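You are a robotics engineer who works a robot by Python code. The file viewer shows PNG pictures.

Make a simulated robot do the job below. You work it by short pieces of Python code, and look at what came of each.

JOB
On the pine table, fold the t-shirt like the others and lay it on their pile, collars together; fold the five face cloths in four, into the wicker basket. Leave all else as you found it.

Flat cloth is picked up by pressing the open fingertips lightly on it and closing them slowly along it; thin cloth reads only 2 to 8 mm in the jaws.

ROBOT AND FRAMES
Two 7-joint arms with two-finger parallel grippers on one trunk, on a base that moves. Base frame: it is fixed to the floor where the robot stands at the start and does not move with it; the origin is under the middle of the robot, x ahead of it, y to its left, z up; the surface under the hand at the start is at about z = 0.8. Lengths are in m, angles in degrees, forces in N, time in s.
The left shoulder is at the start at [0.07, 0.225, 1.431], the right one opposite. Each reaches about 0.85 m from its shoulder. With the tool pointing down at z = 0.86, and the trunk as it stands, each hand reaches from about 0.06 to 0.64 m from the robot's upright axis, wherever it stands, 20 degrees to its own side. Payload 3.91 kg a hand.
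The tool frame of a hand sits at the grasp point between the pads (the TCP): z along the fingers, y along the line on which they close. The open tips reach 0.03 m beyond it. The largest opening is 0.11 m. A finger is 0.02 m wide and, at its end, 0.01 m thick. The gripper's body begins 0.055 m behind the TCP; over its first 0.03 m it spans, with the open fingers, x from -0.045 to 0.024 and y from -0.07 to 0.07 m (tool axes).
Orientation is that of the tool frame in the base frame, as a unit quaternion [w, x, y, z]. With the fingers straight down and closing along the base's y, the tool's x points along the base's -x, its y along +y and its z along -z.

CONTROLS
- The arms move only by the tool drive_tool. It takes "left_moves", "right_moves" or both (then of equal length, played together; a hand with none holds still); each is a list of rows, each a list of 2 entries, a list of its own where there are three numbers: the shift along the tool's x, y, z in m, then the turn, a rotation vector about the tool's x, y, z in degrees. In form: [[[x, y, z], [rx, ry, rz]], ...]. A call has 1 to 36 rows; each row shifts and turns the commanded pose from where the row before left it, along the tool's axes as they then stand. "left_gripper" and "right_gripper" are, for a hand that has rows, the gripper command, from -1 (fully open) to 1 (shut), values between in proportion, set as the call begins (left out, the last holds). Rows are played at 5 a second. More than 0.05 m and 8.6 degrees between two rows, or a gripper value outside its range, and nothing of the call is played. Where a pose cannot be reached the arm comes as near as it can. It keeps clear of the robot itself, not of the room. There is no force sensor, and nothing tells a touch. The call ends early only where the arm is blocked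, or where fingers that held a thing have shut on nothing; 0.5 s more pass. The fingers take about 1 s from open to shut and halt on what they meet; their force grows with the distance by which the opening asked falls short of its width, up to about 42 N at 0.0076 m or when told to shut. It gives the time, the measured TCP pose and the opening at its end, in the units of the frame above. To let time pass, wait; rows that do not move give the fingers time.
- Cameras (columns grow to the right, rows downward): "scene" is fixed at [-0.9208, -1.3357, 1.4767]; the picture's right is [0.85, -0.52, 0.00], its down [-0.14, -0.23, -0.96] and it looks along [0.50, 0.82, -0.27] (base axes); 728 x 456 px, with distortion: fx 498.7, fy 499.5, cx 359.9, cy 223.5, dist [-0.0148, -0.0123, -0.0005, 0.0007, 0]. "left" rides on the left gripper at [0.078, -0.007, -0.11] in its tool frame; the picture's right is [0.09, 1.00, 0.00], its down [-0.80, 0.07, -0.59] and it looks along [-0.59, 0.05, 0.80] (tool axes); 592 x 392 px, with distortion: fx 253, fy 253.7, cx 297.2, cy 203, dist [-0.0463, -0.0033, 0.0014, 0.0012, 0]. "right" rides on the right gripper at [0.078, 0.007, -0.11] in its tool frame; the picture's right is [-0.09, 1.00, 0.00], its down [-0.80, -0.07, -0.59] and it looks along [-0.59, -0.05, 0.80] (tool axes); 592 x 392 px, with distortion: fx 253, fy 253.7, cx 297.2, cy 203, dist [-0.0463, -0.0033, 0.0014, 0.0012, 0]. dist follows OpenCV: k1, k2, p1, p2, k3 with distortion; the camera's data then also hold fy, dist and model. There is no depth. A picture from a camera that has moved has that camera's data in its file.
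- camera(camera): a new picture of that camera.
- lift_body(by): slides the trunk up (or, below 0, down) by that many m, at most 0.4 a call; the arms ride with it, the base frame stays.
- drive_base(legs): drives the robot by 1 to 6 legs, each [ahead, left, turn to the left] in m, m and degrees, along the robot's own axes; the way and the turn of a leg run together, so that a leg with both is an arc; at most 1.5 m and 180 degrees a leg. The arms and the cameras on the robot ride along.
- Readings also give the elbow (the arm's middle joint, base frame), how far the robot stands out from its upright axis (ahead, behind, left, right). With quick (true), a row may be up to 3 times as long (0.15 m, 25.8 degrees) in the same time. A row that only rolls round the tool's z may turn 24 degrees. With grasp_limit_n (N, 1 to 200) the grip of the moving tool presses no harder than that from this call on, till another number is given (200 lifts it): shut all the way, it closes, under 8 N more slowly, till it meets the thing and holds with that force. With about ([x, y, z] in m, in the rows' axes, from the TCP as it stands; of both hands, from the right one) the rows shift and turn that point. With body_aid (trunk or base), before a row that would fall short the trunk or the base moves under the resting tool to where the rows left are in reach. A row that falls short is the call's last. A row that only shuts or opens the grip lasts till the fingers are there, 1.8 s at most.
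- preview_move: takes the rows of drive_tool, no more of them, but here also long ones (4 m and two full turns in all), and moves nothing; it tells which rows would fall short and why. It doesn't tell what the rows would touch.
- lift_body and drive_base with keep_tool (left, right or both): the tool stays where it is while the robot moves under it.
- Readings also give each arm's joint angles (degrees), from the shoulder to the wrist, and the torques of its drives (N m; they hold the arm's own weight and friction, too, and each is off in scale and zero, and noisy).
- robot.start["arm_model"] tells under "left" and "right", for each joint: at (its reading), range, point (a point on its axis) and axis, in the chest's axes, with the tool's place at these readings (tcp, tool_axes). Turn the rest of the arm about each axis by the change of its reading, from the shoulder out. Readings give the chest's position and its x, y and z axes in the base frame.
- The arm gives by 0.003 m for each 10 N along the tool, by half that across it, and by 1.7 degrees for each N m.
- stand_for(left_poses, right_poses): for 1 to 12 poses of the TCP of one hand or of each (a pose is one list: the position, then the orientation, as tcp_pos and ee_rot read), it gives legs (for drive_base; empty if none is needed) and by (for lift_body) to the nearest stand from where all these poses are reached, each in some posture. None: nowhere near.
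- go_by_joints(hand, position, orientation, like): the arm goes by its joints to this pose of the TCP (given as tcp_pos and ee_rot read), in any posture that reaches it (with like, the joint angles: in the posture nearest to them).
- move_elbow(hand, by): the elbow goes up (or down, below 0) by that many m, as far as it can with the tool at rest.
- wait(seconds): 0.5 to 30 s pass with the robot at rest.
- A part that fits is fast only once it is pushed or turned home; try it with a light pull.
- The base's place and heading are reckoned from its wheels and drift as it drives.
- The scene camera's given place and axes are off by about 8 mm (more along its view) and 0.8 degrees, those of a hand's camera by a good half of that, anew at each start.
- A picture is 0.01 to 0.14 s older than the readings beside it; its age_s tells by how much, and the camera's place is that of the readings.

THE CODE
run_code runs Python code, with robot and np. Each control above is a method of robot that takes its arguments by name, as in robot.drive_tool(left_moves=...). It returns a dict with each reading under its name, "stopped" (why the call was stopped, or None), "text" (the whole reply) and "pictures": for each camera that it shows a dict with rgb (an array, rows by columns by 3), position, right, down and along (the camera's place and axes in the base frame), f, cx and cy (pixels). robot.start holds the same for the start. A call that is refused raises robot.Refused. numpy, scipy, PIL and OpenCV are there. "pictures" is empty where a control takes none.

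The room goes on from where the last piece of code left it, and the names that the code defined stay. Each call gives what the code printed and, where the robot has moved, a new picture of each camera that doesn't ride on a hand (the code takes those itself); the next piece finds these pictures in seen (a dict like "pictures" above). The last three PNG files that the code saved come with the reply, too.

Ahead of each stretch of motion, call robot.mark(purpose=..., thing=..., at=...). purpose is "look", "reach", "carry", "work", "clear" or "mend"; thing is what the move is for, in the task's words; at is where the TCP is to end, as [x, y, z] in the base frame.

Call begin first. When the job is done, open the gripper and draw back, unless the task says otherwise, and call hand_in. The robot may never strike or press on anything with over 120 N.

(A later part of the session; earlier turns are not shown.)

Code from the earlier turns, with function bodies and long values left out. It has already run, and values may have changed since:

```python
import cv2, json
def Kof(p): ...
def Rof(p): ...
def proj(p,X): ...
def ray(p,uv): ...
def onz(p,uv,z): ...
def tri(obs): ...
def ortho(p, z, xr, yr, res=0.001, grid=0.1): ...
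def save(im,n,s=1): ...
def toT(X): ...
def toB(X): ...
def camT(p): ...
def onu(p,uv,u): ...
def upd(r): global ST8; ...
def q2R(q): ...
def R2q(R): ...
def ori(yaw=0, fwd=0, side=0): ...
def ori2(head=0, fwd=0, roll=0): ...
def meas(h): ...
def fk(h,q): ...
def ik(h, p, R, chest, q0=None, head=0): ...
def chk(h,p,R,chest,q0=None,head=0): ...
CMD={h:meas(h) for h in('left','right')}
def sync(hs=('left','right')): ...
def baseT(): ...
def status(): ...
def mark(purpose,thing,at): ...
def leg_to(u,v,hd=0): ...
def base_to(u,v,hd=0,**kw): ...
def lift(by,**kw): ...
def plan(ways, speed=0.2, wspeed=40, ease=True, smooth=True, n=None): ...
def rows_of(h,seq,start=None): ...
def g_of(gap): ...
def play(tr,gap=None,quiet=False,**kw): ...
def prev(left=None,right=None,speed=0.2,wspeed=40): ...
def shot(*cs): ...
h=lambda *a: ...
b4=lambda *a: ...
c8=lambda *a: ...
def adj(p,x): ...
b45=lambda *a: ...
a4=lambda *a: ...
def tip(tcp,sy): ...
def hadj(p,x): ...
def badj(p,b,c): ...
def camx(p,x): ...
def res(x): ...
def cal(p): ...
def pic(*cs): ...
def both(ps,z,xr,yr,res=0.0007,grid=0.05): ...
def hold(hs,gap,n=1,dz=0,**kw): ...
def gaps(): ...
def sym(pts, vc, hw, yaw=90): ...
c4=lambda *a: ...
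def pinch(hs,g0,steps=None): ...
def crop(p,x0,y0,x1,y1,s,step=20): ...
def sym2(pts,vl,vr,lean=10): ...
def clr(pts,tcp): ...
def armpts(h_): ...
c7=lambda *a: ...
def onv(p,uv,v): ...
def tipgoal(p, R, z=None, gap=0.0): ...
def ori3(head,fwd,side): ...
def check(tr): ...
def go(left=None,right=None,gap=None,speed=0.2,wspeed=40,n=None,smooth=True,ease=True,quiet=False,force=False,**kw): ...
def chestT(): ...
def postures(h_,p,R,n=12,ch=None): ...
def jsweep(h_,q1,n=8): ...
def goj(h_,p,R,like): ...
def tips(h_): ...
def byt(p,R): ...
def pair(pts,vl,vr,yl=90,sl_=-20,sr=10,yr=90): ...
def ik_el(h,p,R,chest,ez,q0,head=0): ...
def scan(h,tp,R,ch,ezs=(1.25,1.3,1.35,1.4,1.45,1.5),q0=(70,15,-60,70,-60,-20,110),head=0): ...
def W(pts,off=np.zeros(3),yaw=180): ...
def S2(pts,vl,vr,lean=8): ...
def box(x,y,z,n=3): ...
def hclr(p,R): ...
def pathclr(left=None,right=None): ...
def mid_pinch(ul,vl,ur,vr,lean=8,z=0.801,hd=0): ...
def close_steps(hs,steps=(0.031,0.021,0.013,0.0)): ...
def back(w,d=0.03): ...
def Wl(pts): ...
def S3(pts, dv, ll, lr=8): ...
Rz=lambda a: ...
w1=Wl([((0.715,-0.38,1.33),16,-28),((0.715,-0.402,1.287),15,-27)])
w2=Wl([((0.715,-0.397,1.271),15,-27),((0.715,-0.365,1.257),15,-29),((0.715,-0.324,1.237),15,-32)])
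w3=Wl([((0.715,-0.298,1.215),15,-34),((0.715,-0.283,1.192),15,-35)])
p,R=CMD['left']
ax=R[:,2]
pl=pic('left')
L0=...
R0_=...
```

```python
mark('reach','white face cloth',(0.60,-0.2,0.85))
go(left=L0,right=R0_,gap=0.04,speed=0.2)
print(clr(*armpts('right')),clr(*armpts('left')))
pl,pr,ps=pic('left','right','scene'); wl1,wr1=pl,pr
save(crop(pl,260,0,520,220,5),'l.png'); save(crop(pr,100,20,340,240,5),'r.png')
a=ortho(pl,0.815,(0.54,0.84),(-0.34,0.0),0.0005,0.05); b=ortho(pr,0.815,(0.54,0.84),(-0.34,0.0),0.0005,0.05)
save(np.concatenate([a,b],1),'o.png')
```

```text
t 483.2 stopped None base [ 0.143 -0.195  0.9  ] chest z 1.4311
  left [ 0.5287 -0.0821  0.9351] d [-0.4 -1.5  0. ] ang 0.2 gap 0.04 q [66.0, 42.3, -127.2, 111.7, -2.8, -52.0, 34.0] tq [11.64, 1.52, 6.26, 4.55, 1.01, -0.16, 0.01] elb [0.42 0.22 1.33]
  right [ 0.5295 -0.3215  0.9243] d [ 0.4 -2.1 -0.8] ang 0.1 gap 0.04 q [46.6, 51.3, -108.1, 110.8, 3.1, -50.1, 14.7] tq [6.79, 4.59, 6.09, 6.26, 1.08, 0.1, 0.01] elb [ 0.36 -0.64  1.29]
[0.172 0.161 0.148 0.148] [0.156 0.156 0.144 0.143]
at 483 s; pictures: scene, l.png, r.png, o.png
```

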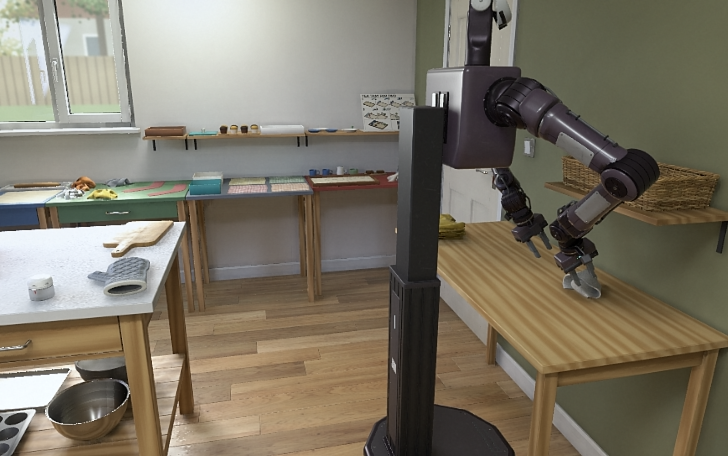

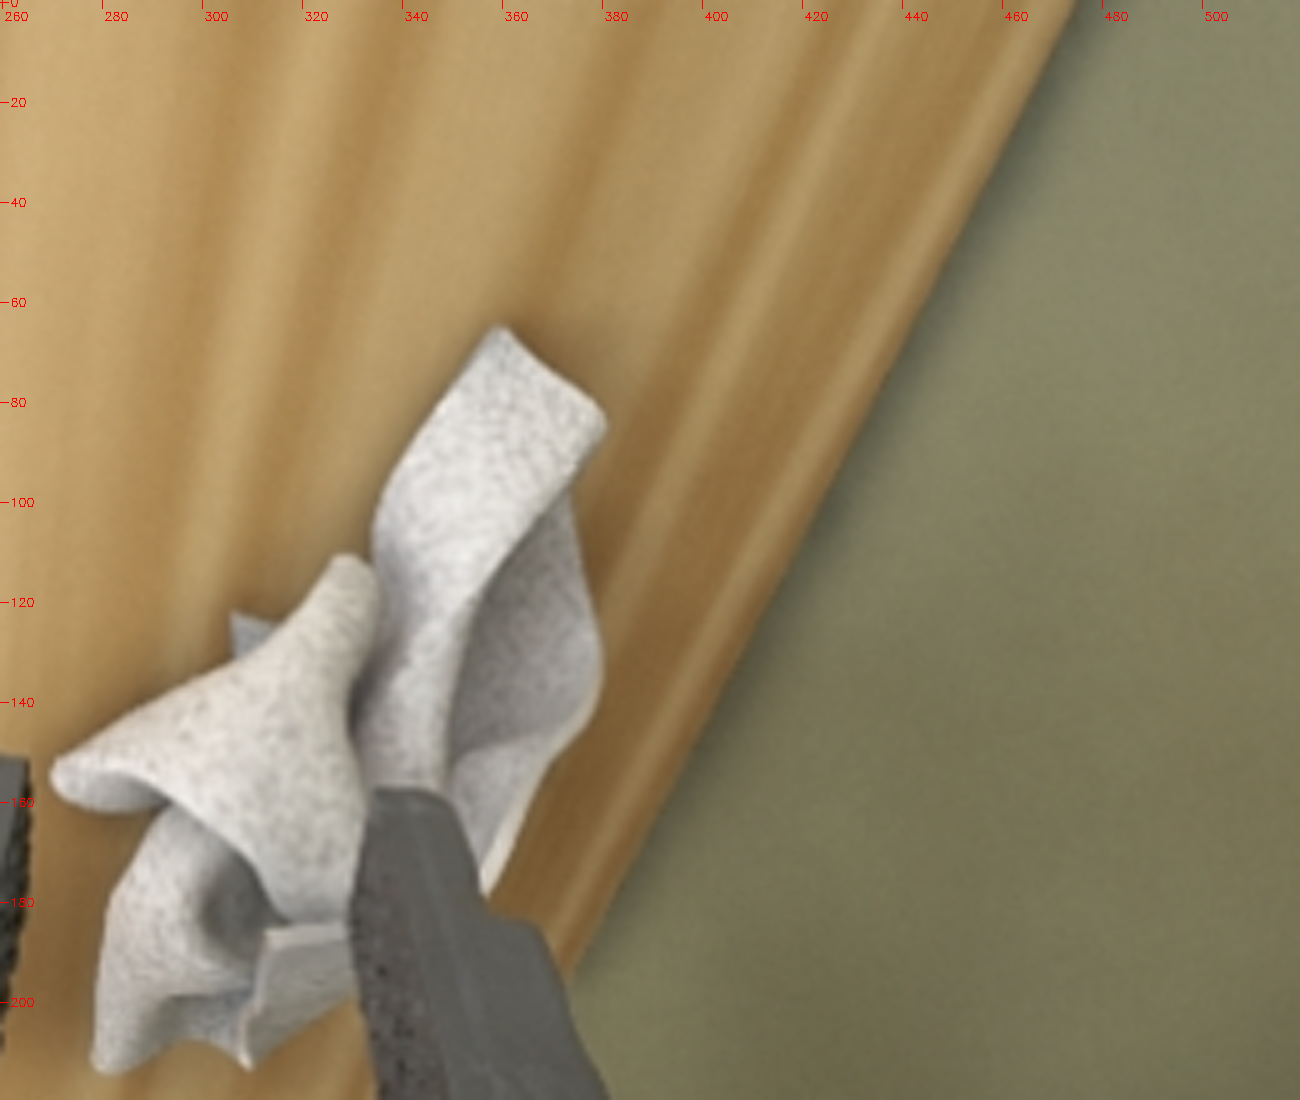

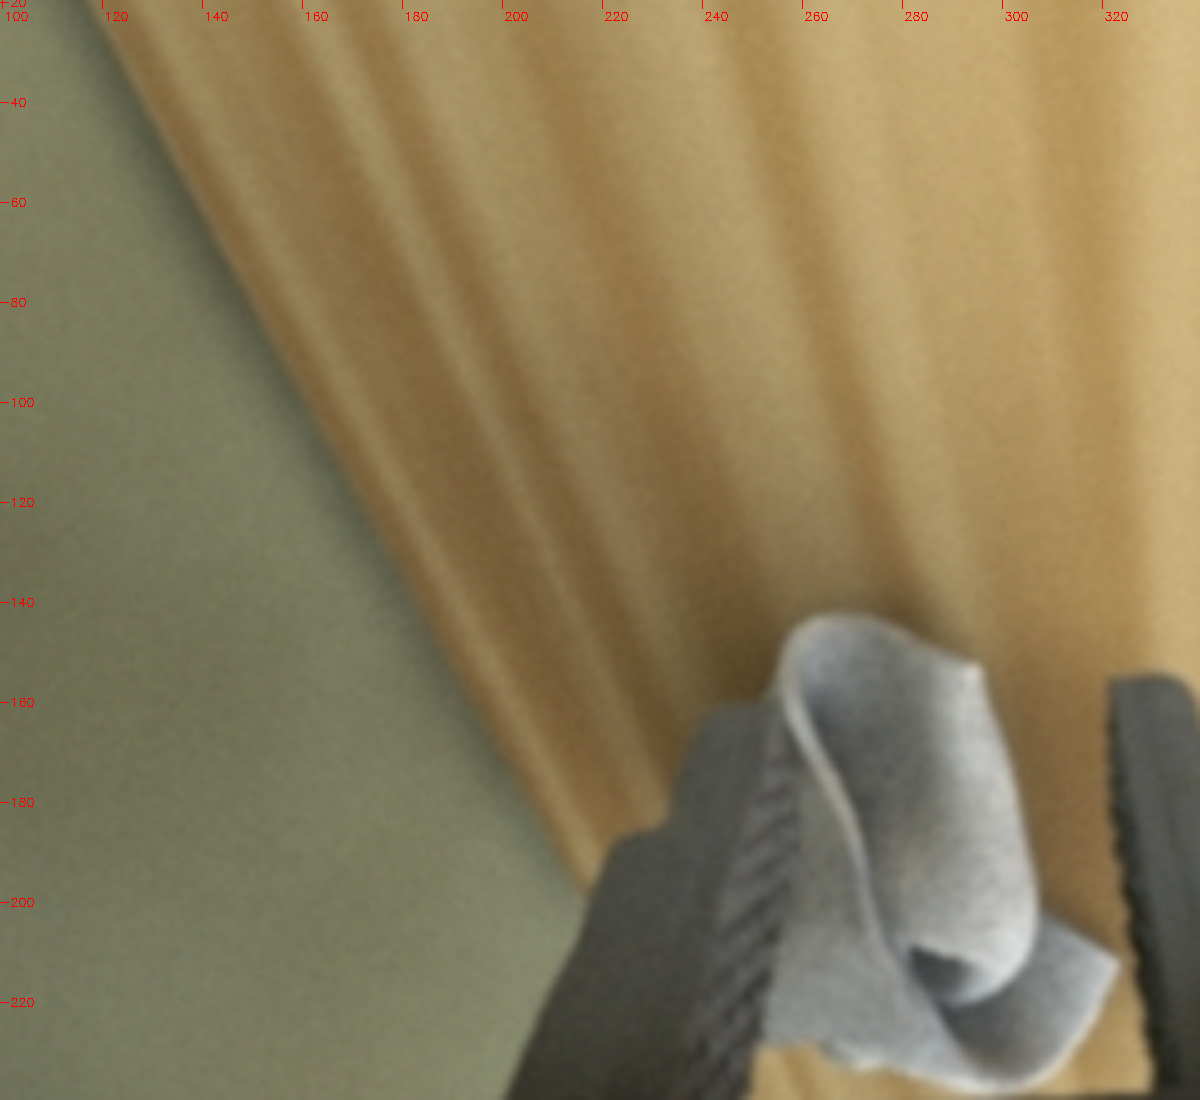

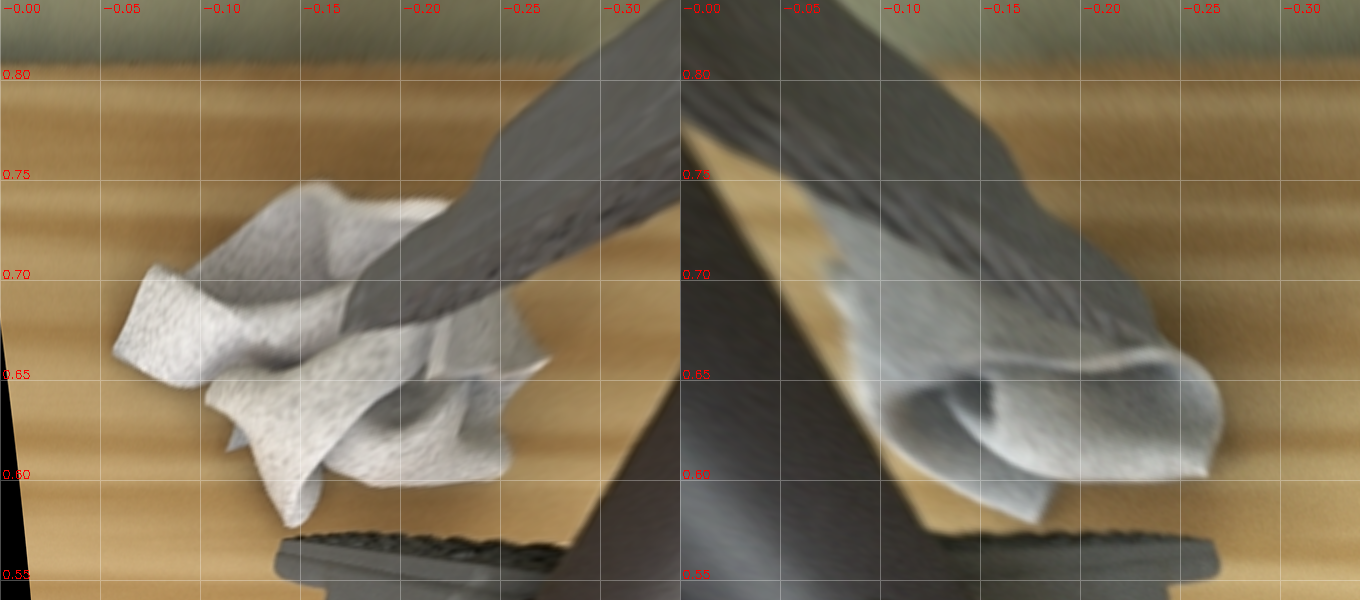

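```python
def epi(pa,uv,pb,zs=(0.80,0.81,0.82,0.83,0.84,0.85,0.86,0.87)):
    for z in zs:
        X=onz(pa,uv,z)[0]; print('  ',np.round(X,3),np.round(proj(pb,X),1))
print('A from left'); epi(wl1,(313,186),wr1)
print('C from right -> left'); epi(wr1,(323,212),wl1,(0.80,0.81,0.82))
print('C scene',tri([(wr1,(323,212)),(ps,(563,287.5))]))
print('right end',tri([(wr1,(295,152)),(wl1,(280,213))]))
print('loop right',); epi(wl1,(310,213),wr1)
save(np.concatenate([crop(wl1,265,100,385,225,7,10),crop(wr1,225,130,345,255,7,10)],1),'c.png')
```

```text
A from left
   [ 0.665 -0.231  0.8  ] [265.3 159.1]
   [ 0.656 -0.219  0.81 ] [269.1 171.8]
   [ 0.646 -0.208  0.82 ] [272.9 184.8]
   [ 0.636 -0.196  0.83 ] [276.8 198. ]
   [ 0.627 -0.185  0.84 ] [280.7 211.3]
   [ 0.617 -0.173  0.85 ] [284.7 224.8]
   [ 0.607 -0.162  0.86 ] [288.8 238.4]
   [ 0.597 -0.15   0.87 ] [292.9 252.2]
C from right -> left
   [ 0.589 -0.157  0.8  ] [272.5 153.3]
   [ 0.582 -0.17   0.81 ] [270.1 168.6]
   [ 0.576 -0.183  0.82 ] [267.7 183.8]
C scene (array([ 0.5908, -0.153 ,  0.7968]), [array([0. , 0.1]), array([0., 0.])])
right end (array([ 0.6082, -0.2586,  0.8085]), [array([-0.6,  0.1]), array([-0.5, -0.1])])
loop right
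   [ 0.677 -0.296  0.8  ] [243.3 112.7]
   [ 0.666 -0.281  0.81 ] [248.5 129.1]
   [ 0.656 -0.267  0.82 ] [253.7 145.6]
   [ 0.646 -0.252  0.83 ] [259.  162.2]
   [ 0.636 -0.237  0.84 ] [264.3 178.9]
   [ 0.625 -0.223  0.85 ] [269.7 195.7]
   [ 0.615 -0.208  0.86 ] [275.  212.4]
   [ 0.605 -0.193  0.87 ] [280.4 229.2]
at 483 s; pictures: c.png
```

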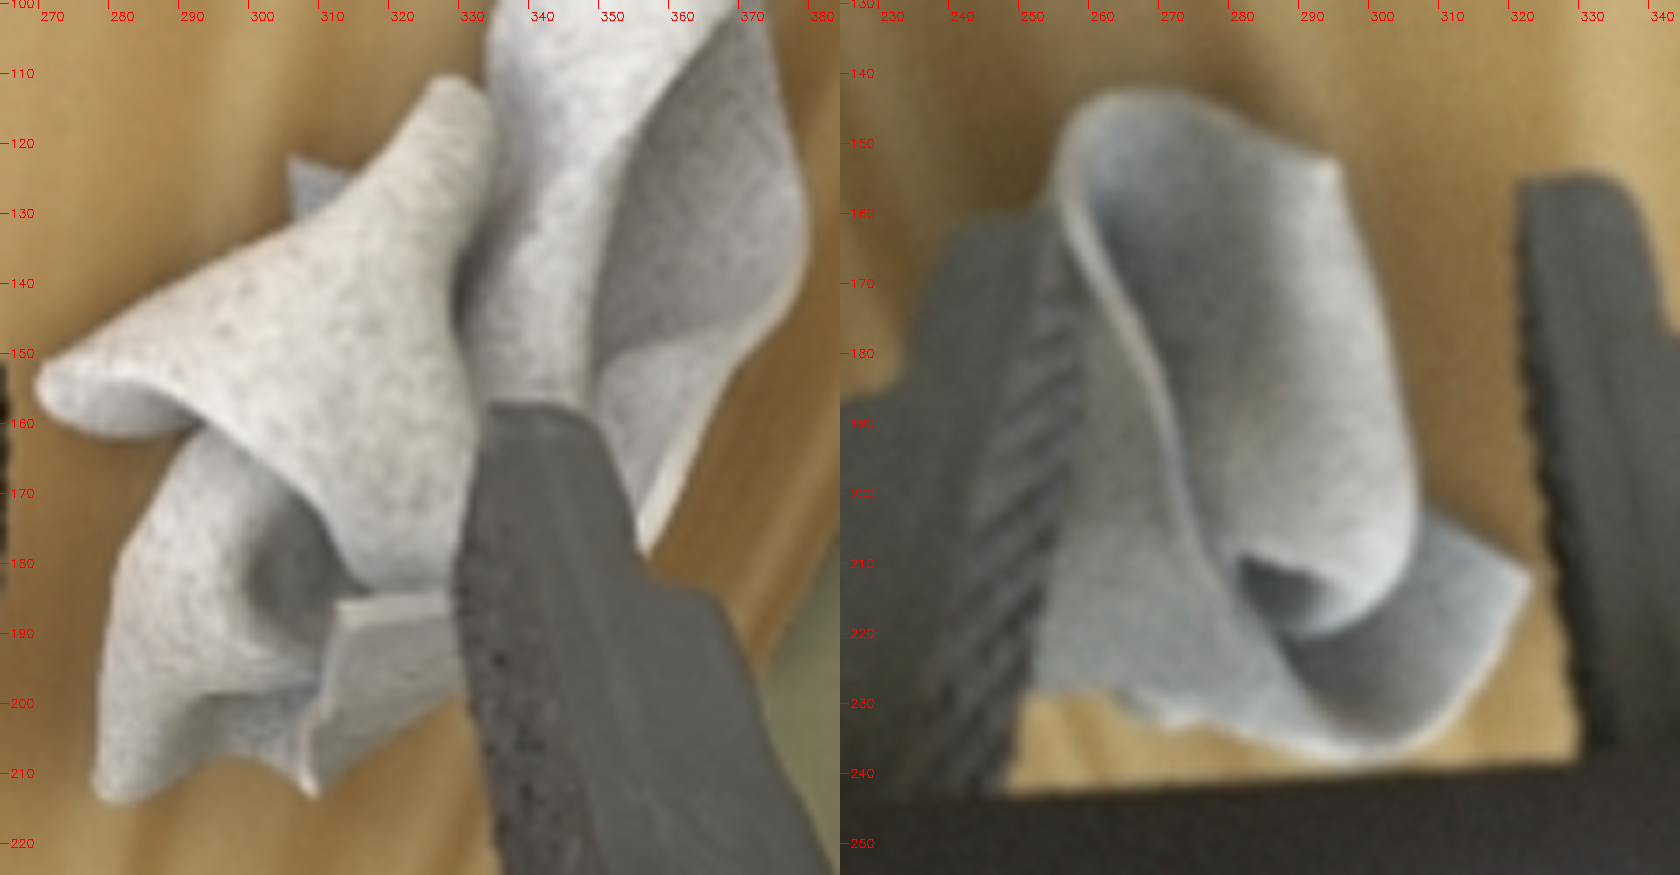

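```python
def curve_match(pa,ptsa,pb,ptsb,zr=(0.795,0.88)):
    pb_=np.array(ptsb,float); seg=np.concatenate([a+(b-a)*np.linspace(0,1,30)[:,None] for a,b in zip(pb_[:-1],pb_[1:])])
    for uv in ptsa:
        zs=np.arange(*zr,0.001); X=np.array([onz(pa,uv,z)[0] for z in zs]); q=proj(pb,X)
        d=np.linalg.norm(q[:,None]-seg[None],axis=2).min(1); i=d.argmin(); print(uv,np.round(X[i],3),'res %.1f'%d[i])
print('upright edge')
curve_match(wr1,[(323,212),(319,219),(315,226),(309,233),(300,237),(291,235)],wl1,[(273,159),(270,156),(272,153),(280,153),(288,155),(296,161),(304,166),(310,172),(314,180)])
print('bottom edge',[np.round(onz(wr1,uv,0.802)[0],3) for uv in((323,212),(315,207),(308,203))],[np.round(onz(wl1,uv,0.802)[0],3) for uv in((273,159),(282,162),(292,161))])
print('roll near side'); curve_match(wr1,[(300,175),(304,190),(306,203),(302,214)],wl1,[(279,205),(280,185),(284,174),(292,162)])
save(crop(ps,550,255,615,305,18,10),'s.png')
```

```text
upright edge
(323, 212) [ 0.587 -0.161  0.803] res 0.1
(319, 219) [ 0.591 -0.151  0.809] res 0.1
(315, 226) [ 0.593 -0.146  0.819] res 0.1
(309, 233) [ 0.596 -0.145  0.832] res 0.7
(300, 237) [ 0.603 -0.147  0.844] res 0.6
(291, 235) [ 0.611 -0.156  0.851] res 0.3
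bottom edge [array([ 0.587, -0.16 ,  0.802]), array([ 0.599, -0.165,  0.802]), array([ 0.609, -0.17 ,  0.802])] [array([ 0.589, -0.164,  0.802]), array([ 0.602, -0.171,  0.802]), array([ 0.617, -0.173,  0.802])]
roll near side
(300, 175) [ 0.602 -0.233  0.816] res 1.3
(304, 190) [ 0.615 -0.189  0.798] res 0.1
(306, 203) [ 0.607 -0.177  0.809] res 0.2
(302, 214) [ 0.611 -0.163  0.818] res 4.4
at 483 s; pictures: s.png
```

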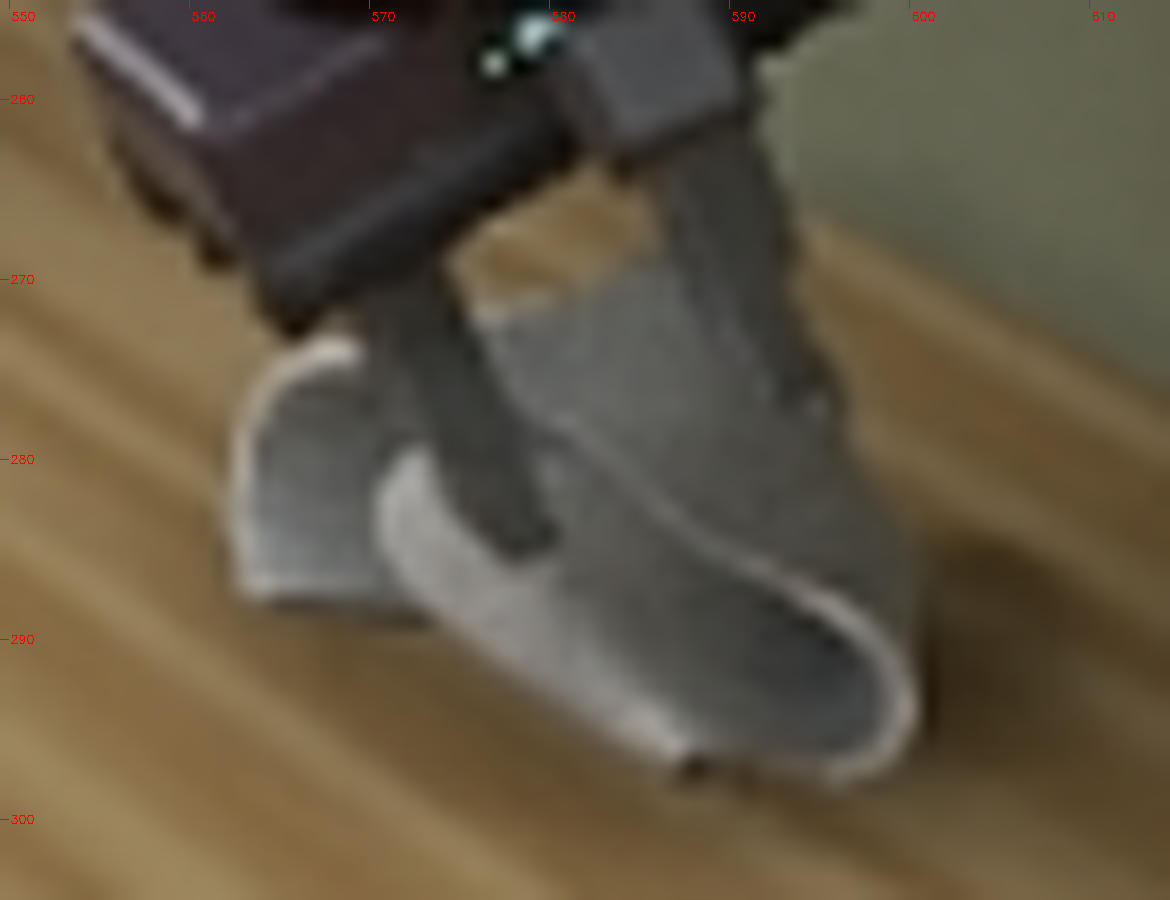

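```python
Rw=ori(180,45,0)
w=[byt((0.55,-0.12,0.885),ori(-135,38,-5)),byt((0.57,-0.148,0.838),Rw)]
prev(left=w+[byt((0.609,-0.148,0.813),Rw)]); pathclr(w+[byt((0.609,-0.148,0.813),Rw)])
mark('reach','white face cloth',byt((0.609,-0.148,0.813),Rw)[0])
go(left=w,gap=0.032,speed=0.15)
pl,pr,ps=pic('left','right','scene')
im=crop(pl,200,40,400,220,6,10)
for X in [(0.587,-0.161,0.803),(0.593,-0.146,0.819),(0.603,-0.147,0.844),(0.609,-0.132,0.813),(0.609,-0.164,0.813)]:
    q=proj(pl,np.array(X)); cv2.circle(im,(int((q[0]-200+.5)*6),int((q[1]-40+.5)*6)),5,(255,0,0),1)
save(im,'l.png')
```

```text
15 rows; every row is in reach
left hand clr 0.069 at 0/15 arm clr 0.116 at 13 end q [  63.    1. -145.   74.  -17.  -57.  -20.]
t 486.4 stopped None base [ 0.143 -0.195  0.9  ] chest z 1.432
  left [ 0.5487 -0.1506  0.8592] d [-0.1 -2.6 -0. ] ang 0.4 gap 0.0319 q [65.7, 1.4, -144.5, 84.4, -23.7, -64.6, -13.0] tq [13.36, -1.52, 5.22, 1.55, 0.41, -0.71, 0.05] elb [0.48 0.03 1.29]
  right [ 0.5294 -0.3221  0.9243] d [ 0.3 -2.6 -0.8] ang 0.1 gap 0.04 q [46.5, 51.2, -108.2, 110.7, 3.3, -50.1, 14.6] tq [7.17, 4.04, 6.39, 6.21, 1.01, 0.1, -0.01] elb [ 0.36 -0.64  1.29]
at 486 s; pictures: scene, l.png
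```

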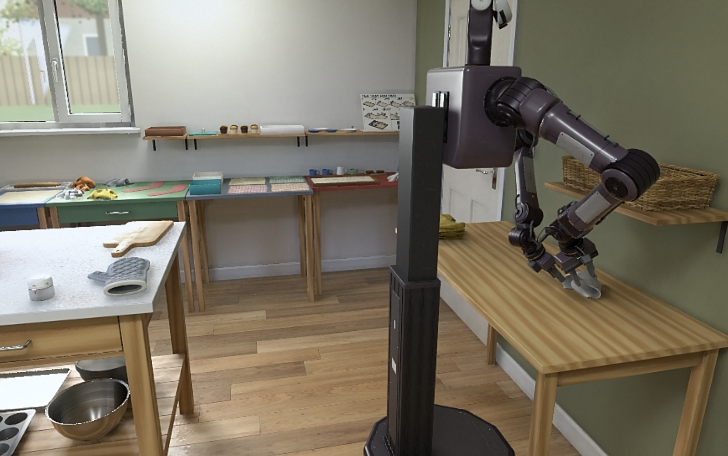

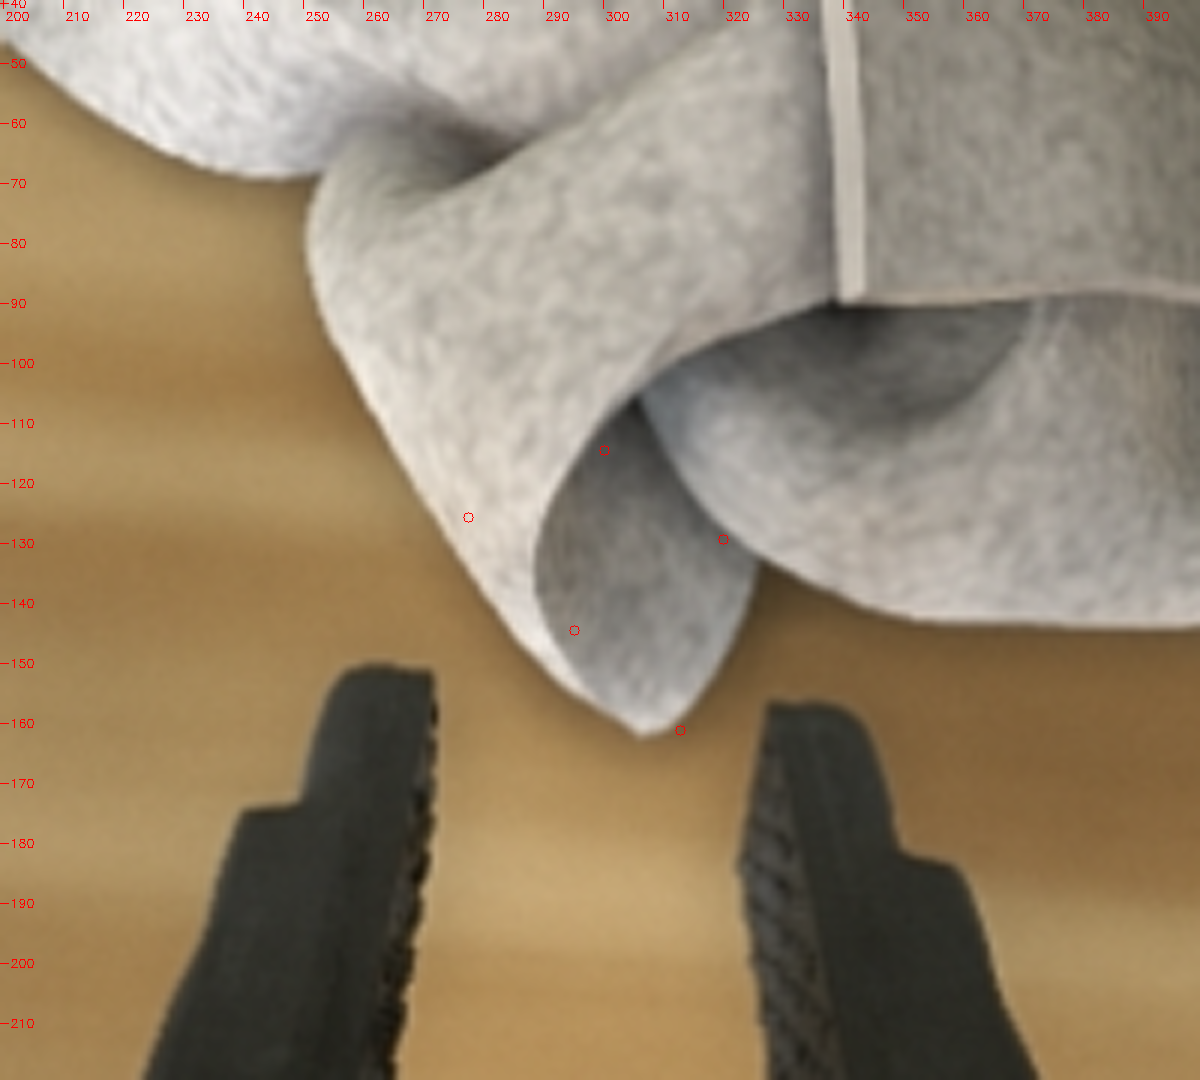

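```python
go(left=[byt((0.592,-0.145,0.82),Rw),byt((0.607,-0.1445,0.8125),Rw)],speed=0.06)
print(clr(*armpts('left')))
pl=pic('left'); save(crop(pl,200,60,400,220,5,10),'l0.png')
hold(['left'],0.016); hold(['left'],0.0); status()
pl=pic('left'); save(crop(pl,200,60,400,220,5,10),'l.png')
```

```text
t 488.2 stopped None base [ 0.143 -0.195  0.9  ] chest z 1.4316
  left [ 0.5851 -0.1463  0.8338] d [-0.7 -1.8  0.1] ang 0.4 gap 0.0319 q [61.6, 3.8, -142.8, 75.1, -11.9, -58.8, -27.0] tq [13.7, -1.65, 4.99, 1.27, 0.67, -0.64, 0.03] elb [0.47 0.04 1.27]
  right [ 0.5294 -0.3223  0.9242] d [ 0.3 -2.9 -0.9] ang 0.3 gap 0.04 q [46.6, 51.3, -108.2, 110.7, 3.3, -50.1, 14.6] tq [6.74, 3.96, 6.34, 6.31, 0.98, 0.01, 0.0] elb [ 0.36 -0.64  1.29]
[0.121 0.145 0.198 0.206]
t 494.6 stopped None base [ 0.143 -0.195  0.9  ] chest z 1.4316
  left [ 0.5855 -0.1461  0.8354] d [-0.3 -1.6  1.7] ang 0.3 gap 0.007 q [61.8, 4.0, -142.6, 75.3, -12.3, -58.9, -27.2] tq [13.03, -0.99, 4.75, 1.47, 0.45, -0.23, 0.03] elb [0.47 0.04 1.28]
  right [ 0.5293 -0.3223  0.9243] d [ 0.2 -2.9 -0.8] ang 0.3 gap 0.04 q [46.6, 51.3, -108.1, 110.7, 3.2, -50.1, 14.6] tq [6.93, 4.12, 6.4, 6.21, 1.01, 0.04, 0.03] elb [ 0.36 -0.64  1.29]
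at 495 s; pictures: scene, l0.png, l.png
```

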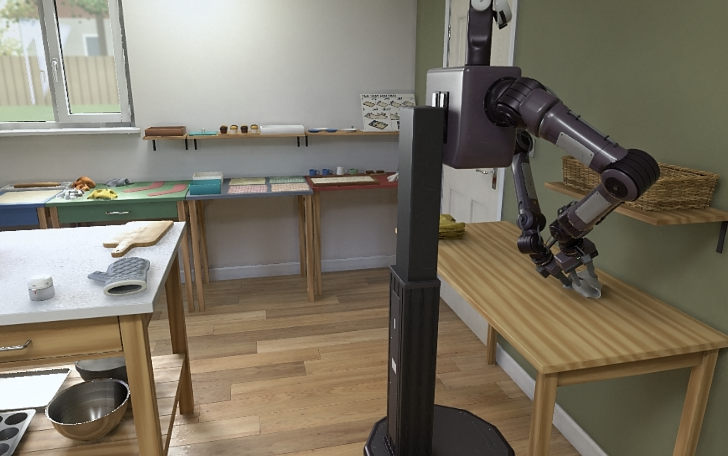

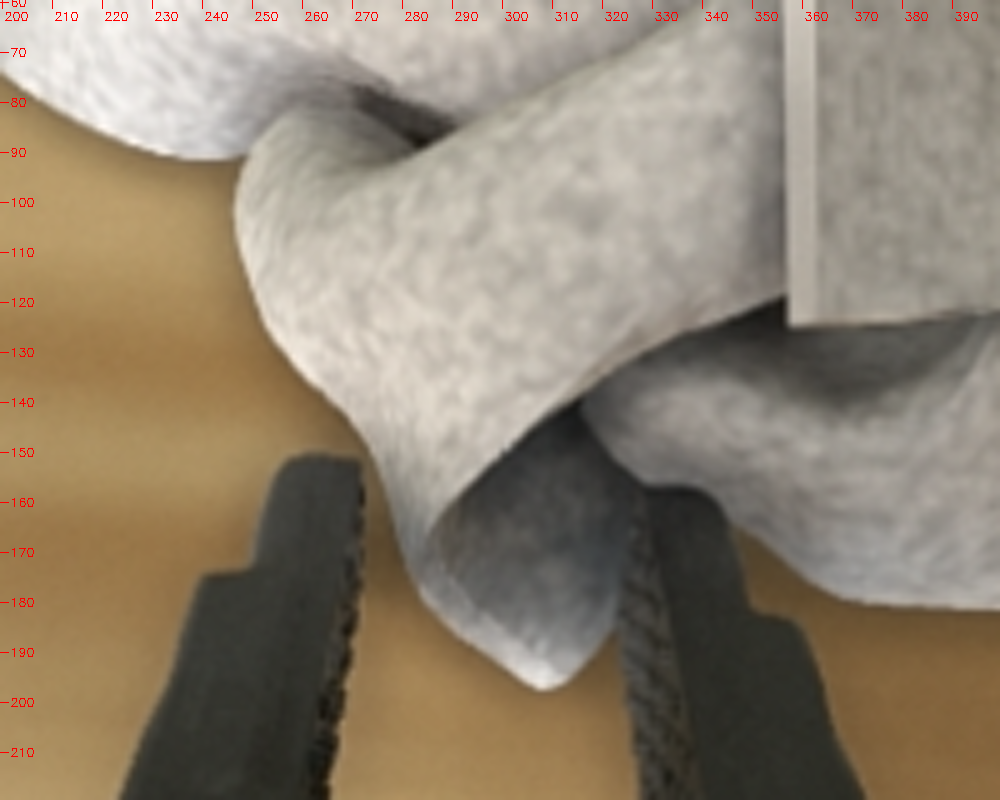

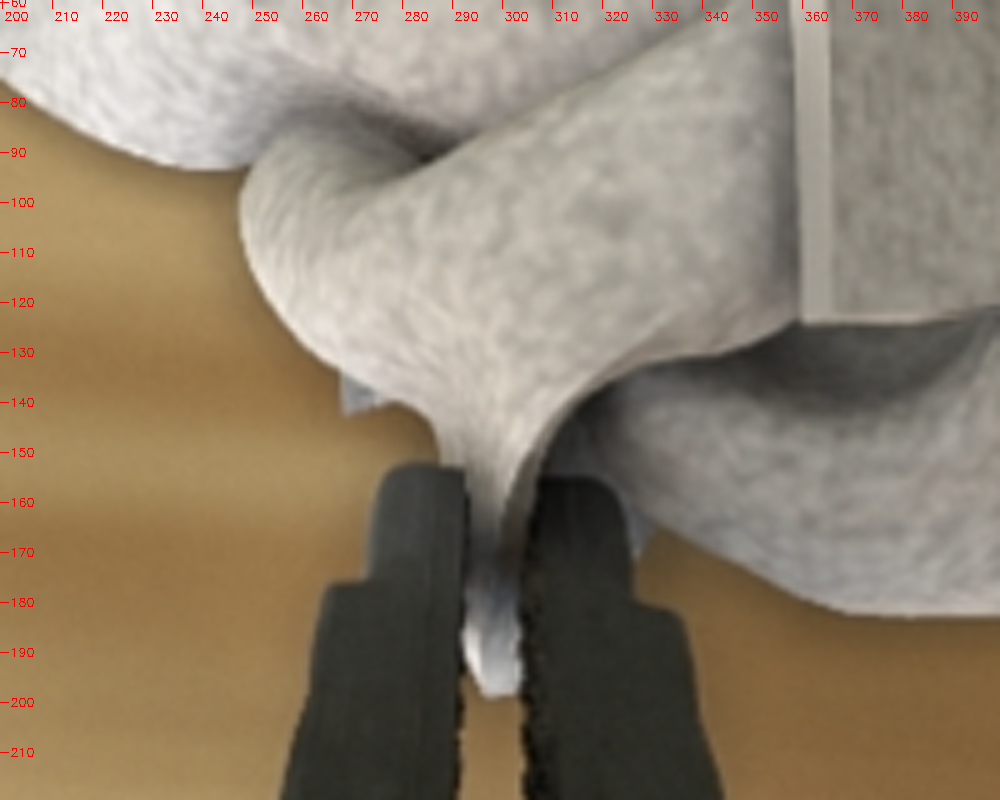

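```python
l=[byt((0.56,-0.146,0.86),ori(180,42,-3)),byt((0.48,-0.16,0.98),ori(180,28,-14)),byt((0.455,-0.19,1.18),ori(180,18,-20))]
r=[byt((0.52,-0.36,0.905),ori(90,29,10)),byt((0.47,-0.42,0.91),ori(90,20,18)),byt((0.45,-0.44,0.92),ori(90,15,30))]
prev(left=l,right=r,speed=0.14); pathclr(l,r)
```

```text
15 rows; every row is in reach
left hand clr 0.073 at 3/12 arm clr 0.121 at 0 end q [ 90.  30. -85. 142. -82. -19.  23.]
right hand clr 0.076 at 0/12 arm clr 0.160 at 0 end q [  49.   83. -110.  115.   -8.   -2.   17.]
at 495 s; pictures: scene
```

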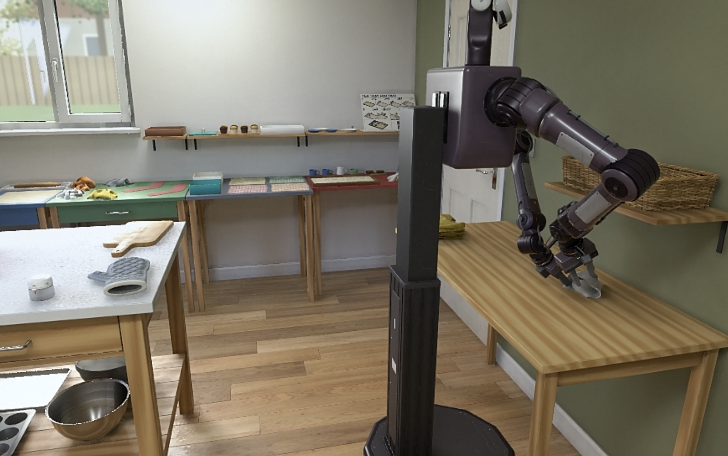

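```python
mark('work','white face cloth',l[-1][0])
go(left=l,right=r,speed=0.14)
upd(robot.wait(seconds=1.0))
pl,pr,ps=pic('left','right','scene'); save(crop(ps,470,150,620,330,6),'s.png'); save(pl['rgb'],'l.png',2); save(pr['rgb'],'r.png',2)
```

```text
t 498.8 stopped None base [ 0.143 -0.195  0.9  ] chest z 1.432
  left [ 0.4446 -0.1819  1.2062] d [-1.2 -1.6 -0.6] ang 0.2 gap 0.0057 q [88.4, 29.4, -83.5, 144.3, -83.9, -20.9, 25.3] tq [11.9, 0.88, 7.1, -0.04, 0.51, -0.49, 0.05] elb [0.48 0.16 1.43]
  right [ 0.4425 -0.4565  0.9442] d [ 0.3 -2.  -0.9] ang 0.4 gap 0.04 q [49.1, 83.6, -110.9, 114.8, -8.0, -1.1, 16.7] tq [3.73, 8.93, 5.51, 4.72, 0.75, 0.37, 0.11] elb [ 0.26 -0.72  1.39]
at 502 s; pictures: scene, s.png, l.png, r.png
```

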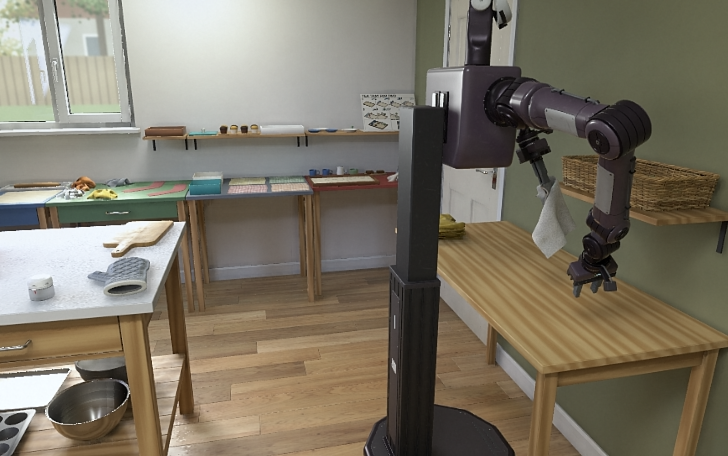

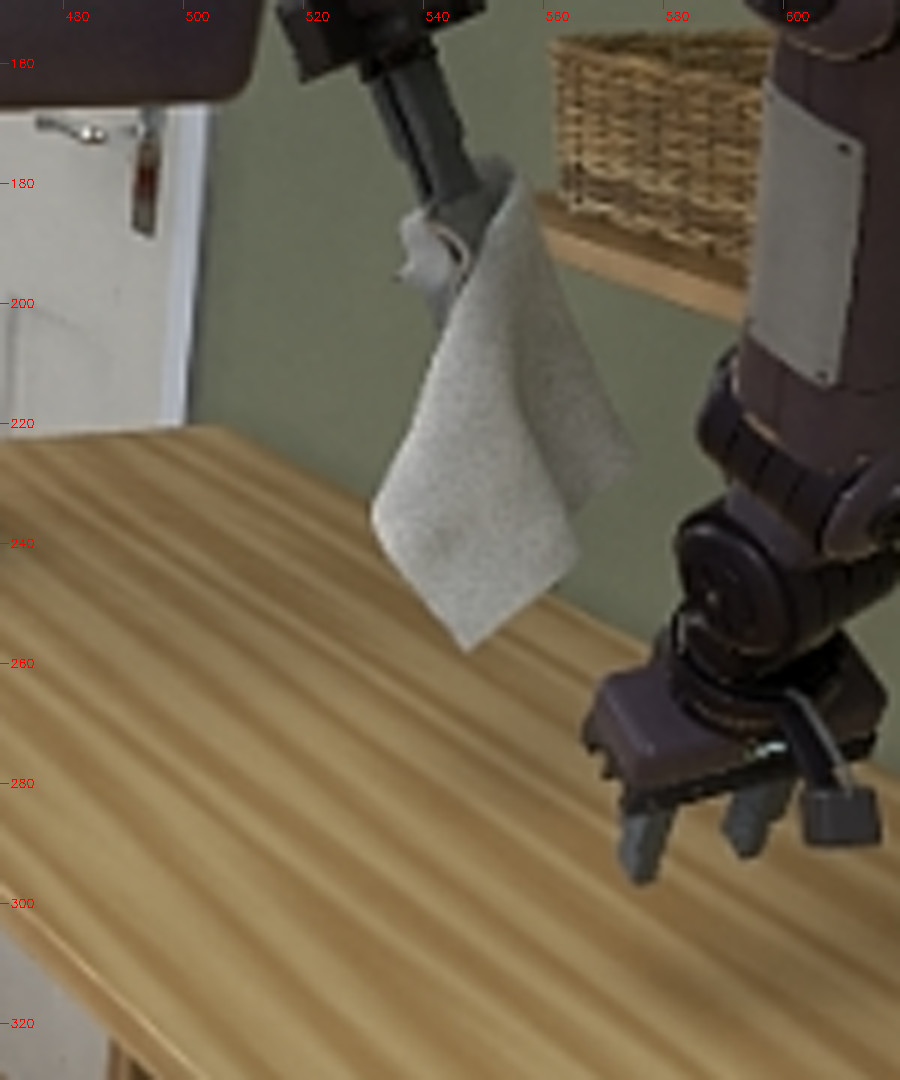

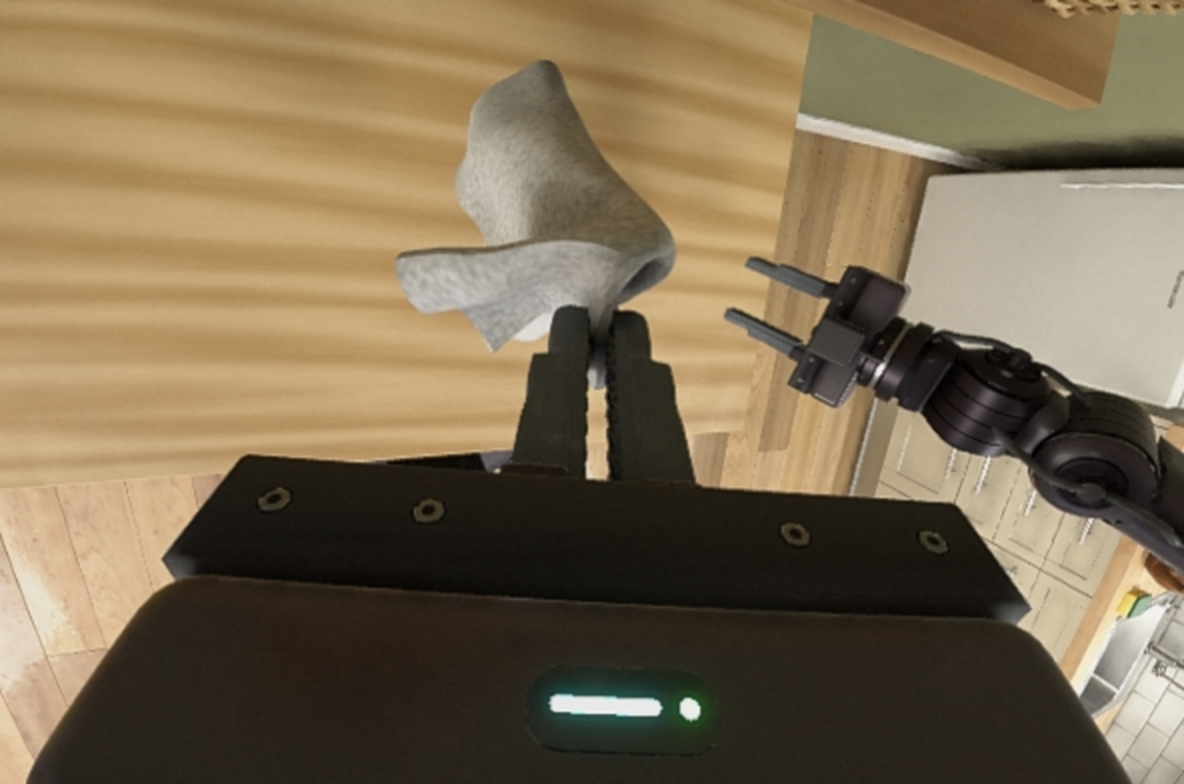

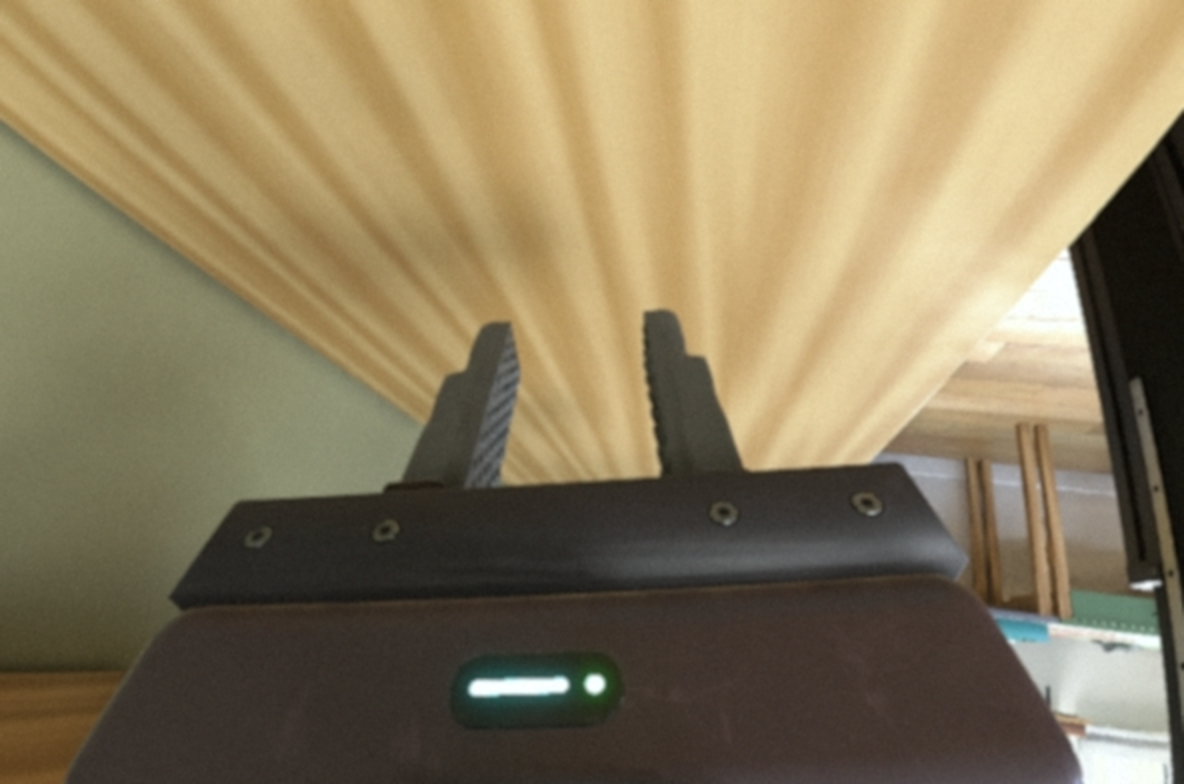

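```python
pss=[pic('scene') for _ in range(3)]
ps=dict(pss[0]); ps['rgb']=np.mean([p['rgb'] for p in pss],0).astype(np.uint8)
pl=pic('left')
def enh(im):
    g=im.astype(np.float32); g=g+1.0*(g-cv2.GaussianBlur(g,(0,0),10)); return np.clip((g-40)*1.5,0,255).astype(np.uint8)
save(np.concatenate([enh(crop(ps,520,165,590,265,10,10)),enh(crop(pl,180,10,380,210,5,10))],1),'c.png')
print(tips('left'))
print('B',tri([(pl,(495/2,350/2)),(ps,(535,195))]))
print('far',tri([(pl,(545/2,62/2)),(ps,(575,226))]))
for uv in [(547,258),(566,242),(531,235)]:
    print(uv,[(np.round(onv(ps,uv,v)[0],3).tolist(),np.round(proj(pl,onv(ps,uv,v)[0])).tolist()) for v in(-0.25,-0.2,-0.15)])
```

```text
[ 0.455 -0.19   1.18 ]
B (array([ 0.4397, -0.1663,  1.1346]), [array([ 0.3, -0.4]), array([-0.1, -0. ])])
far (array([ 0.5685, -0.2072,  1.0346]), [array([ 0.2, -0.3]), array([-0.1,  0.1])])
(547, 258) [([0.45, -0.25, 0.95], [280.0, 140.0]), ([0.484, -0.2, 0.93], [245.0, 114.0]), ([0.518, -0.15, 0.91], [208.0, 86.0])]
(566, 242) [([0.511, -0.25, 0.998], [294.0, 96.0]), ([0.548, -0.2, 0.98], [254.0, 61.0]), ([0.584, -0.15, 0.962], [211.0, 24.0])]
(531, 235) [([0.386, -0.25, 1.03], [295.0, 197.0]), ([0.418, -0.2, 1.013], [255.0, 170.0]), ([0.449, -0.15, 0.996], [213.0, 141.0])]
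at 502 s; pictures: c.png
```

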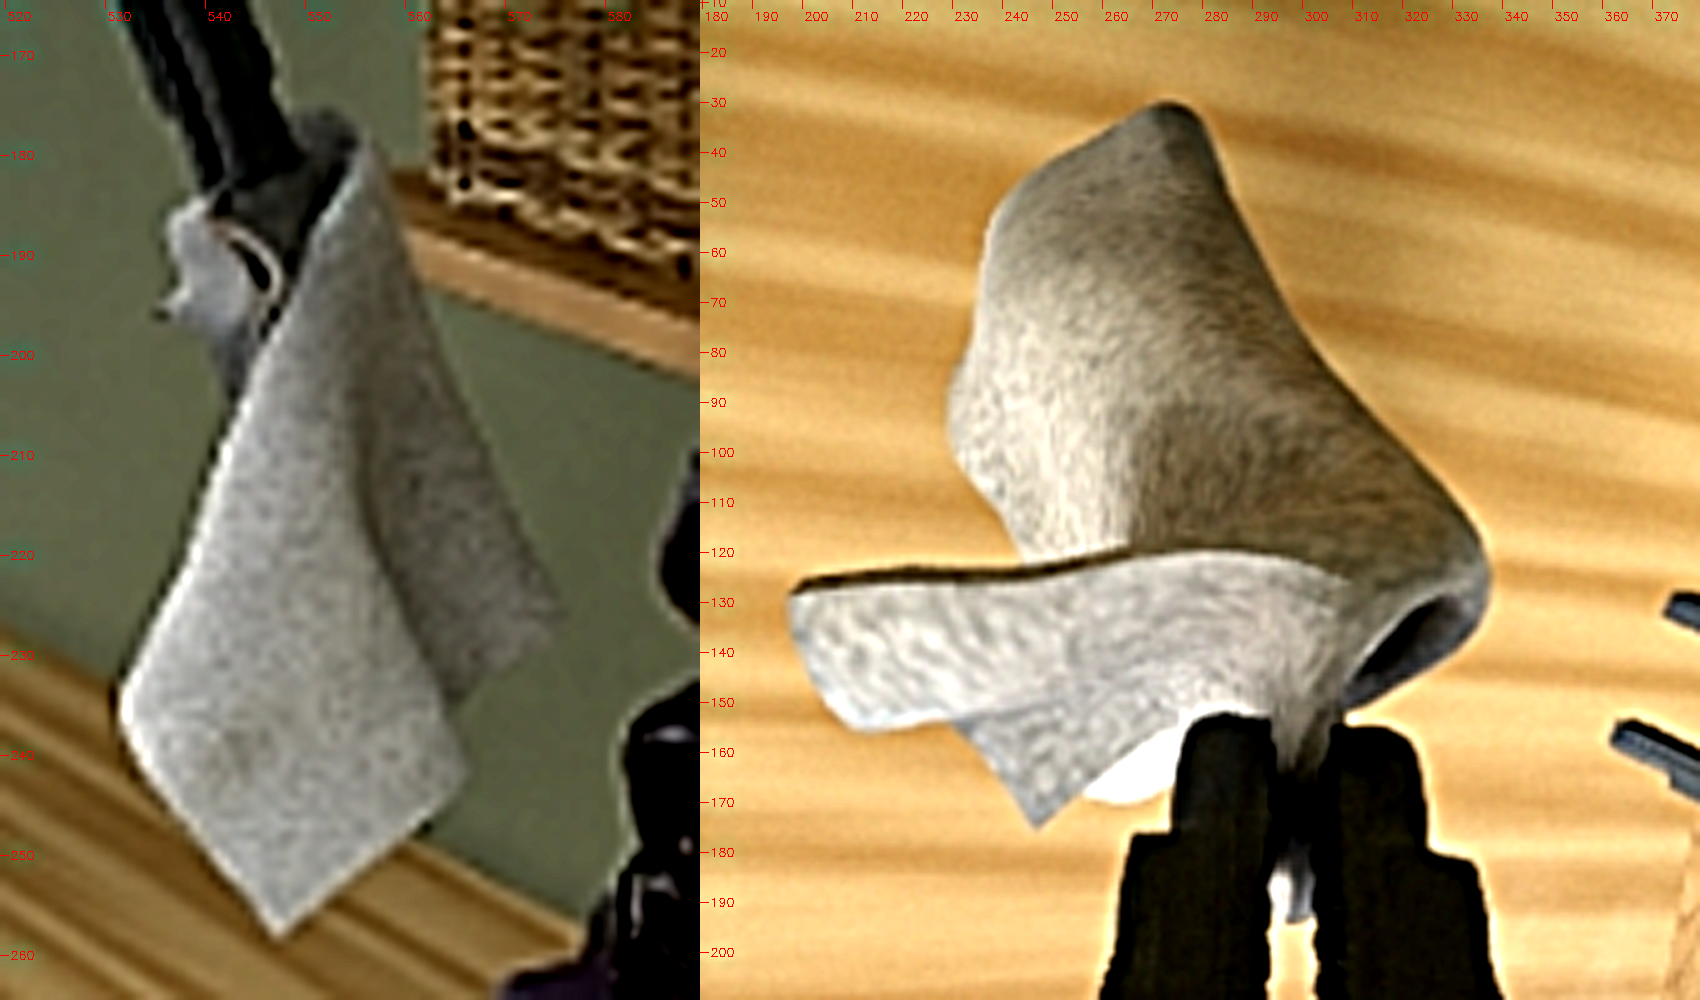

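```python
l=Wl([((0.425,-0.27,1.085),15,-22),((0.41,-0.245,1.045),14,-22),((0.40,-0.16,1.0),12,-24),((0.39,-0.075,0.925),10,-27),((0.385,-0.025,0.84),8,-30)])
prev(left=l,speed=0.14); pathclr(l)
go(left=l,speed=0.14)
pl,pr,ps=pic('left','right','scene'); save(crop(ps,460,220,620,340,7),'s.png'); save(pl['rgb'],'l.png',2); save(pr['rgb'],'r.png',2)
```

```text
18 rows; every row is in reach
left hand clr 0.102 at 2/14 arm clr 0.189 at 4 end q [  59.   58. -138.  106.    6.   -8.  -64.]
t 506.1 stopped None base [ 0.143 -0.195  0.9  ] chest z 1.433
  left [ 0.3815 -0.0113  0.8651] d [ 0.6 -1.1 -0.6] ang 0.2 gap 0.0057 q [46.2, 62.9, -121.4, 106.0, -0.5, -8.7, -70.2] tq [7.29, 5.16, 3.72, 4.81, 0.59, 0.46, 0.04] elb [0.31 0.29 1.32]
  right [ 0.4424 -0.4559  0.9444] d [ 0.2 -1.4 -0.7] ang 0.5 gap 0.04 q [49.3, 83.4, -111.2, 114.5, -8.0, -1.0, 16.8] tq [3.96, 9.33, 5.26, 4.41, 0.78, 0.45, 0.01] elb [ 0.26 -0.72  1.39]
at 506 s; pictures: scene, s.png, l.png, r.png
```

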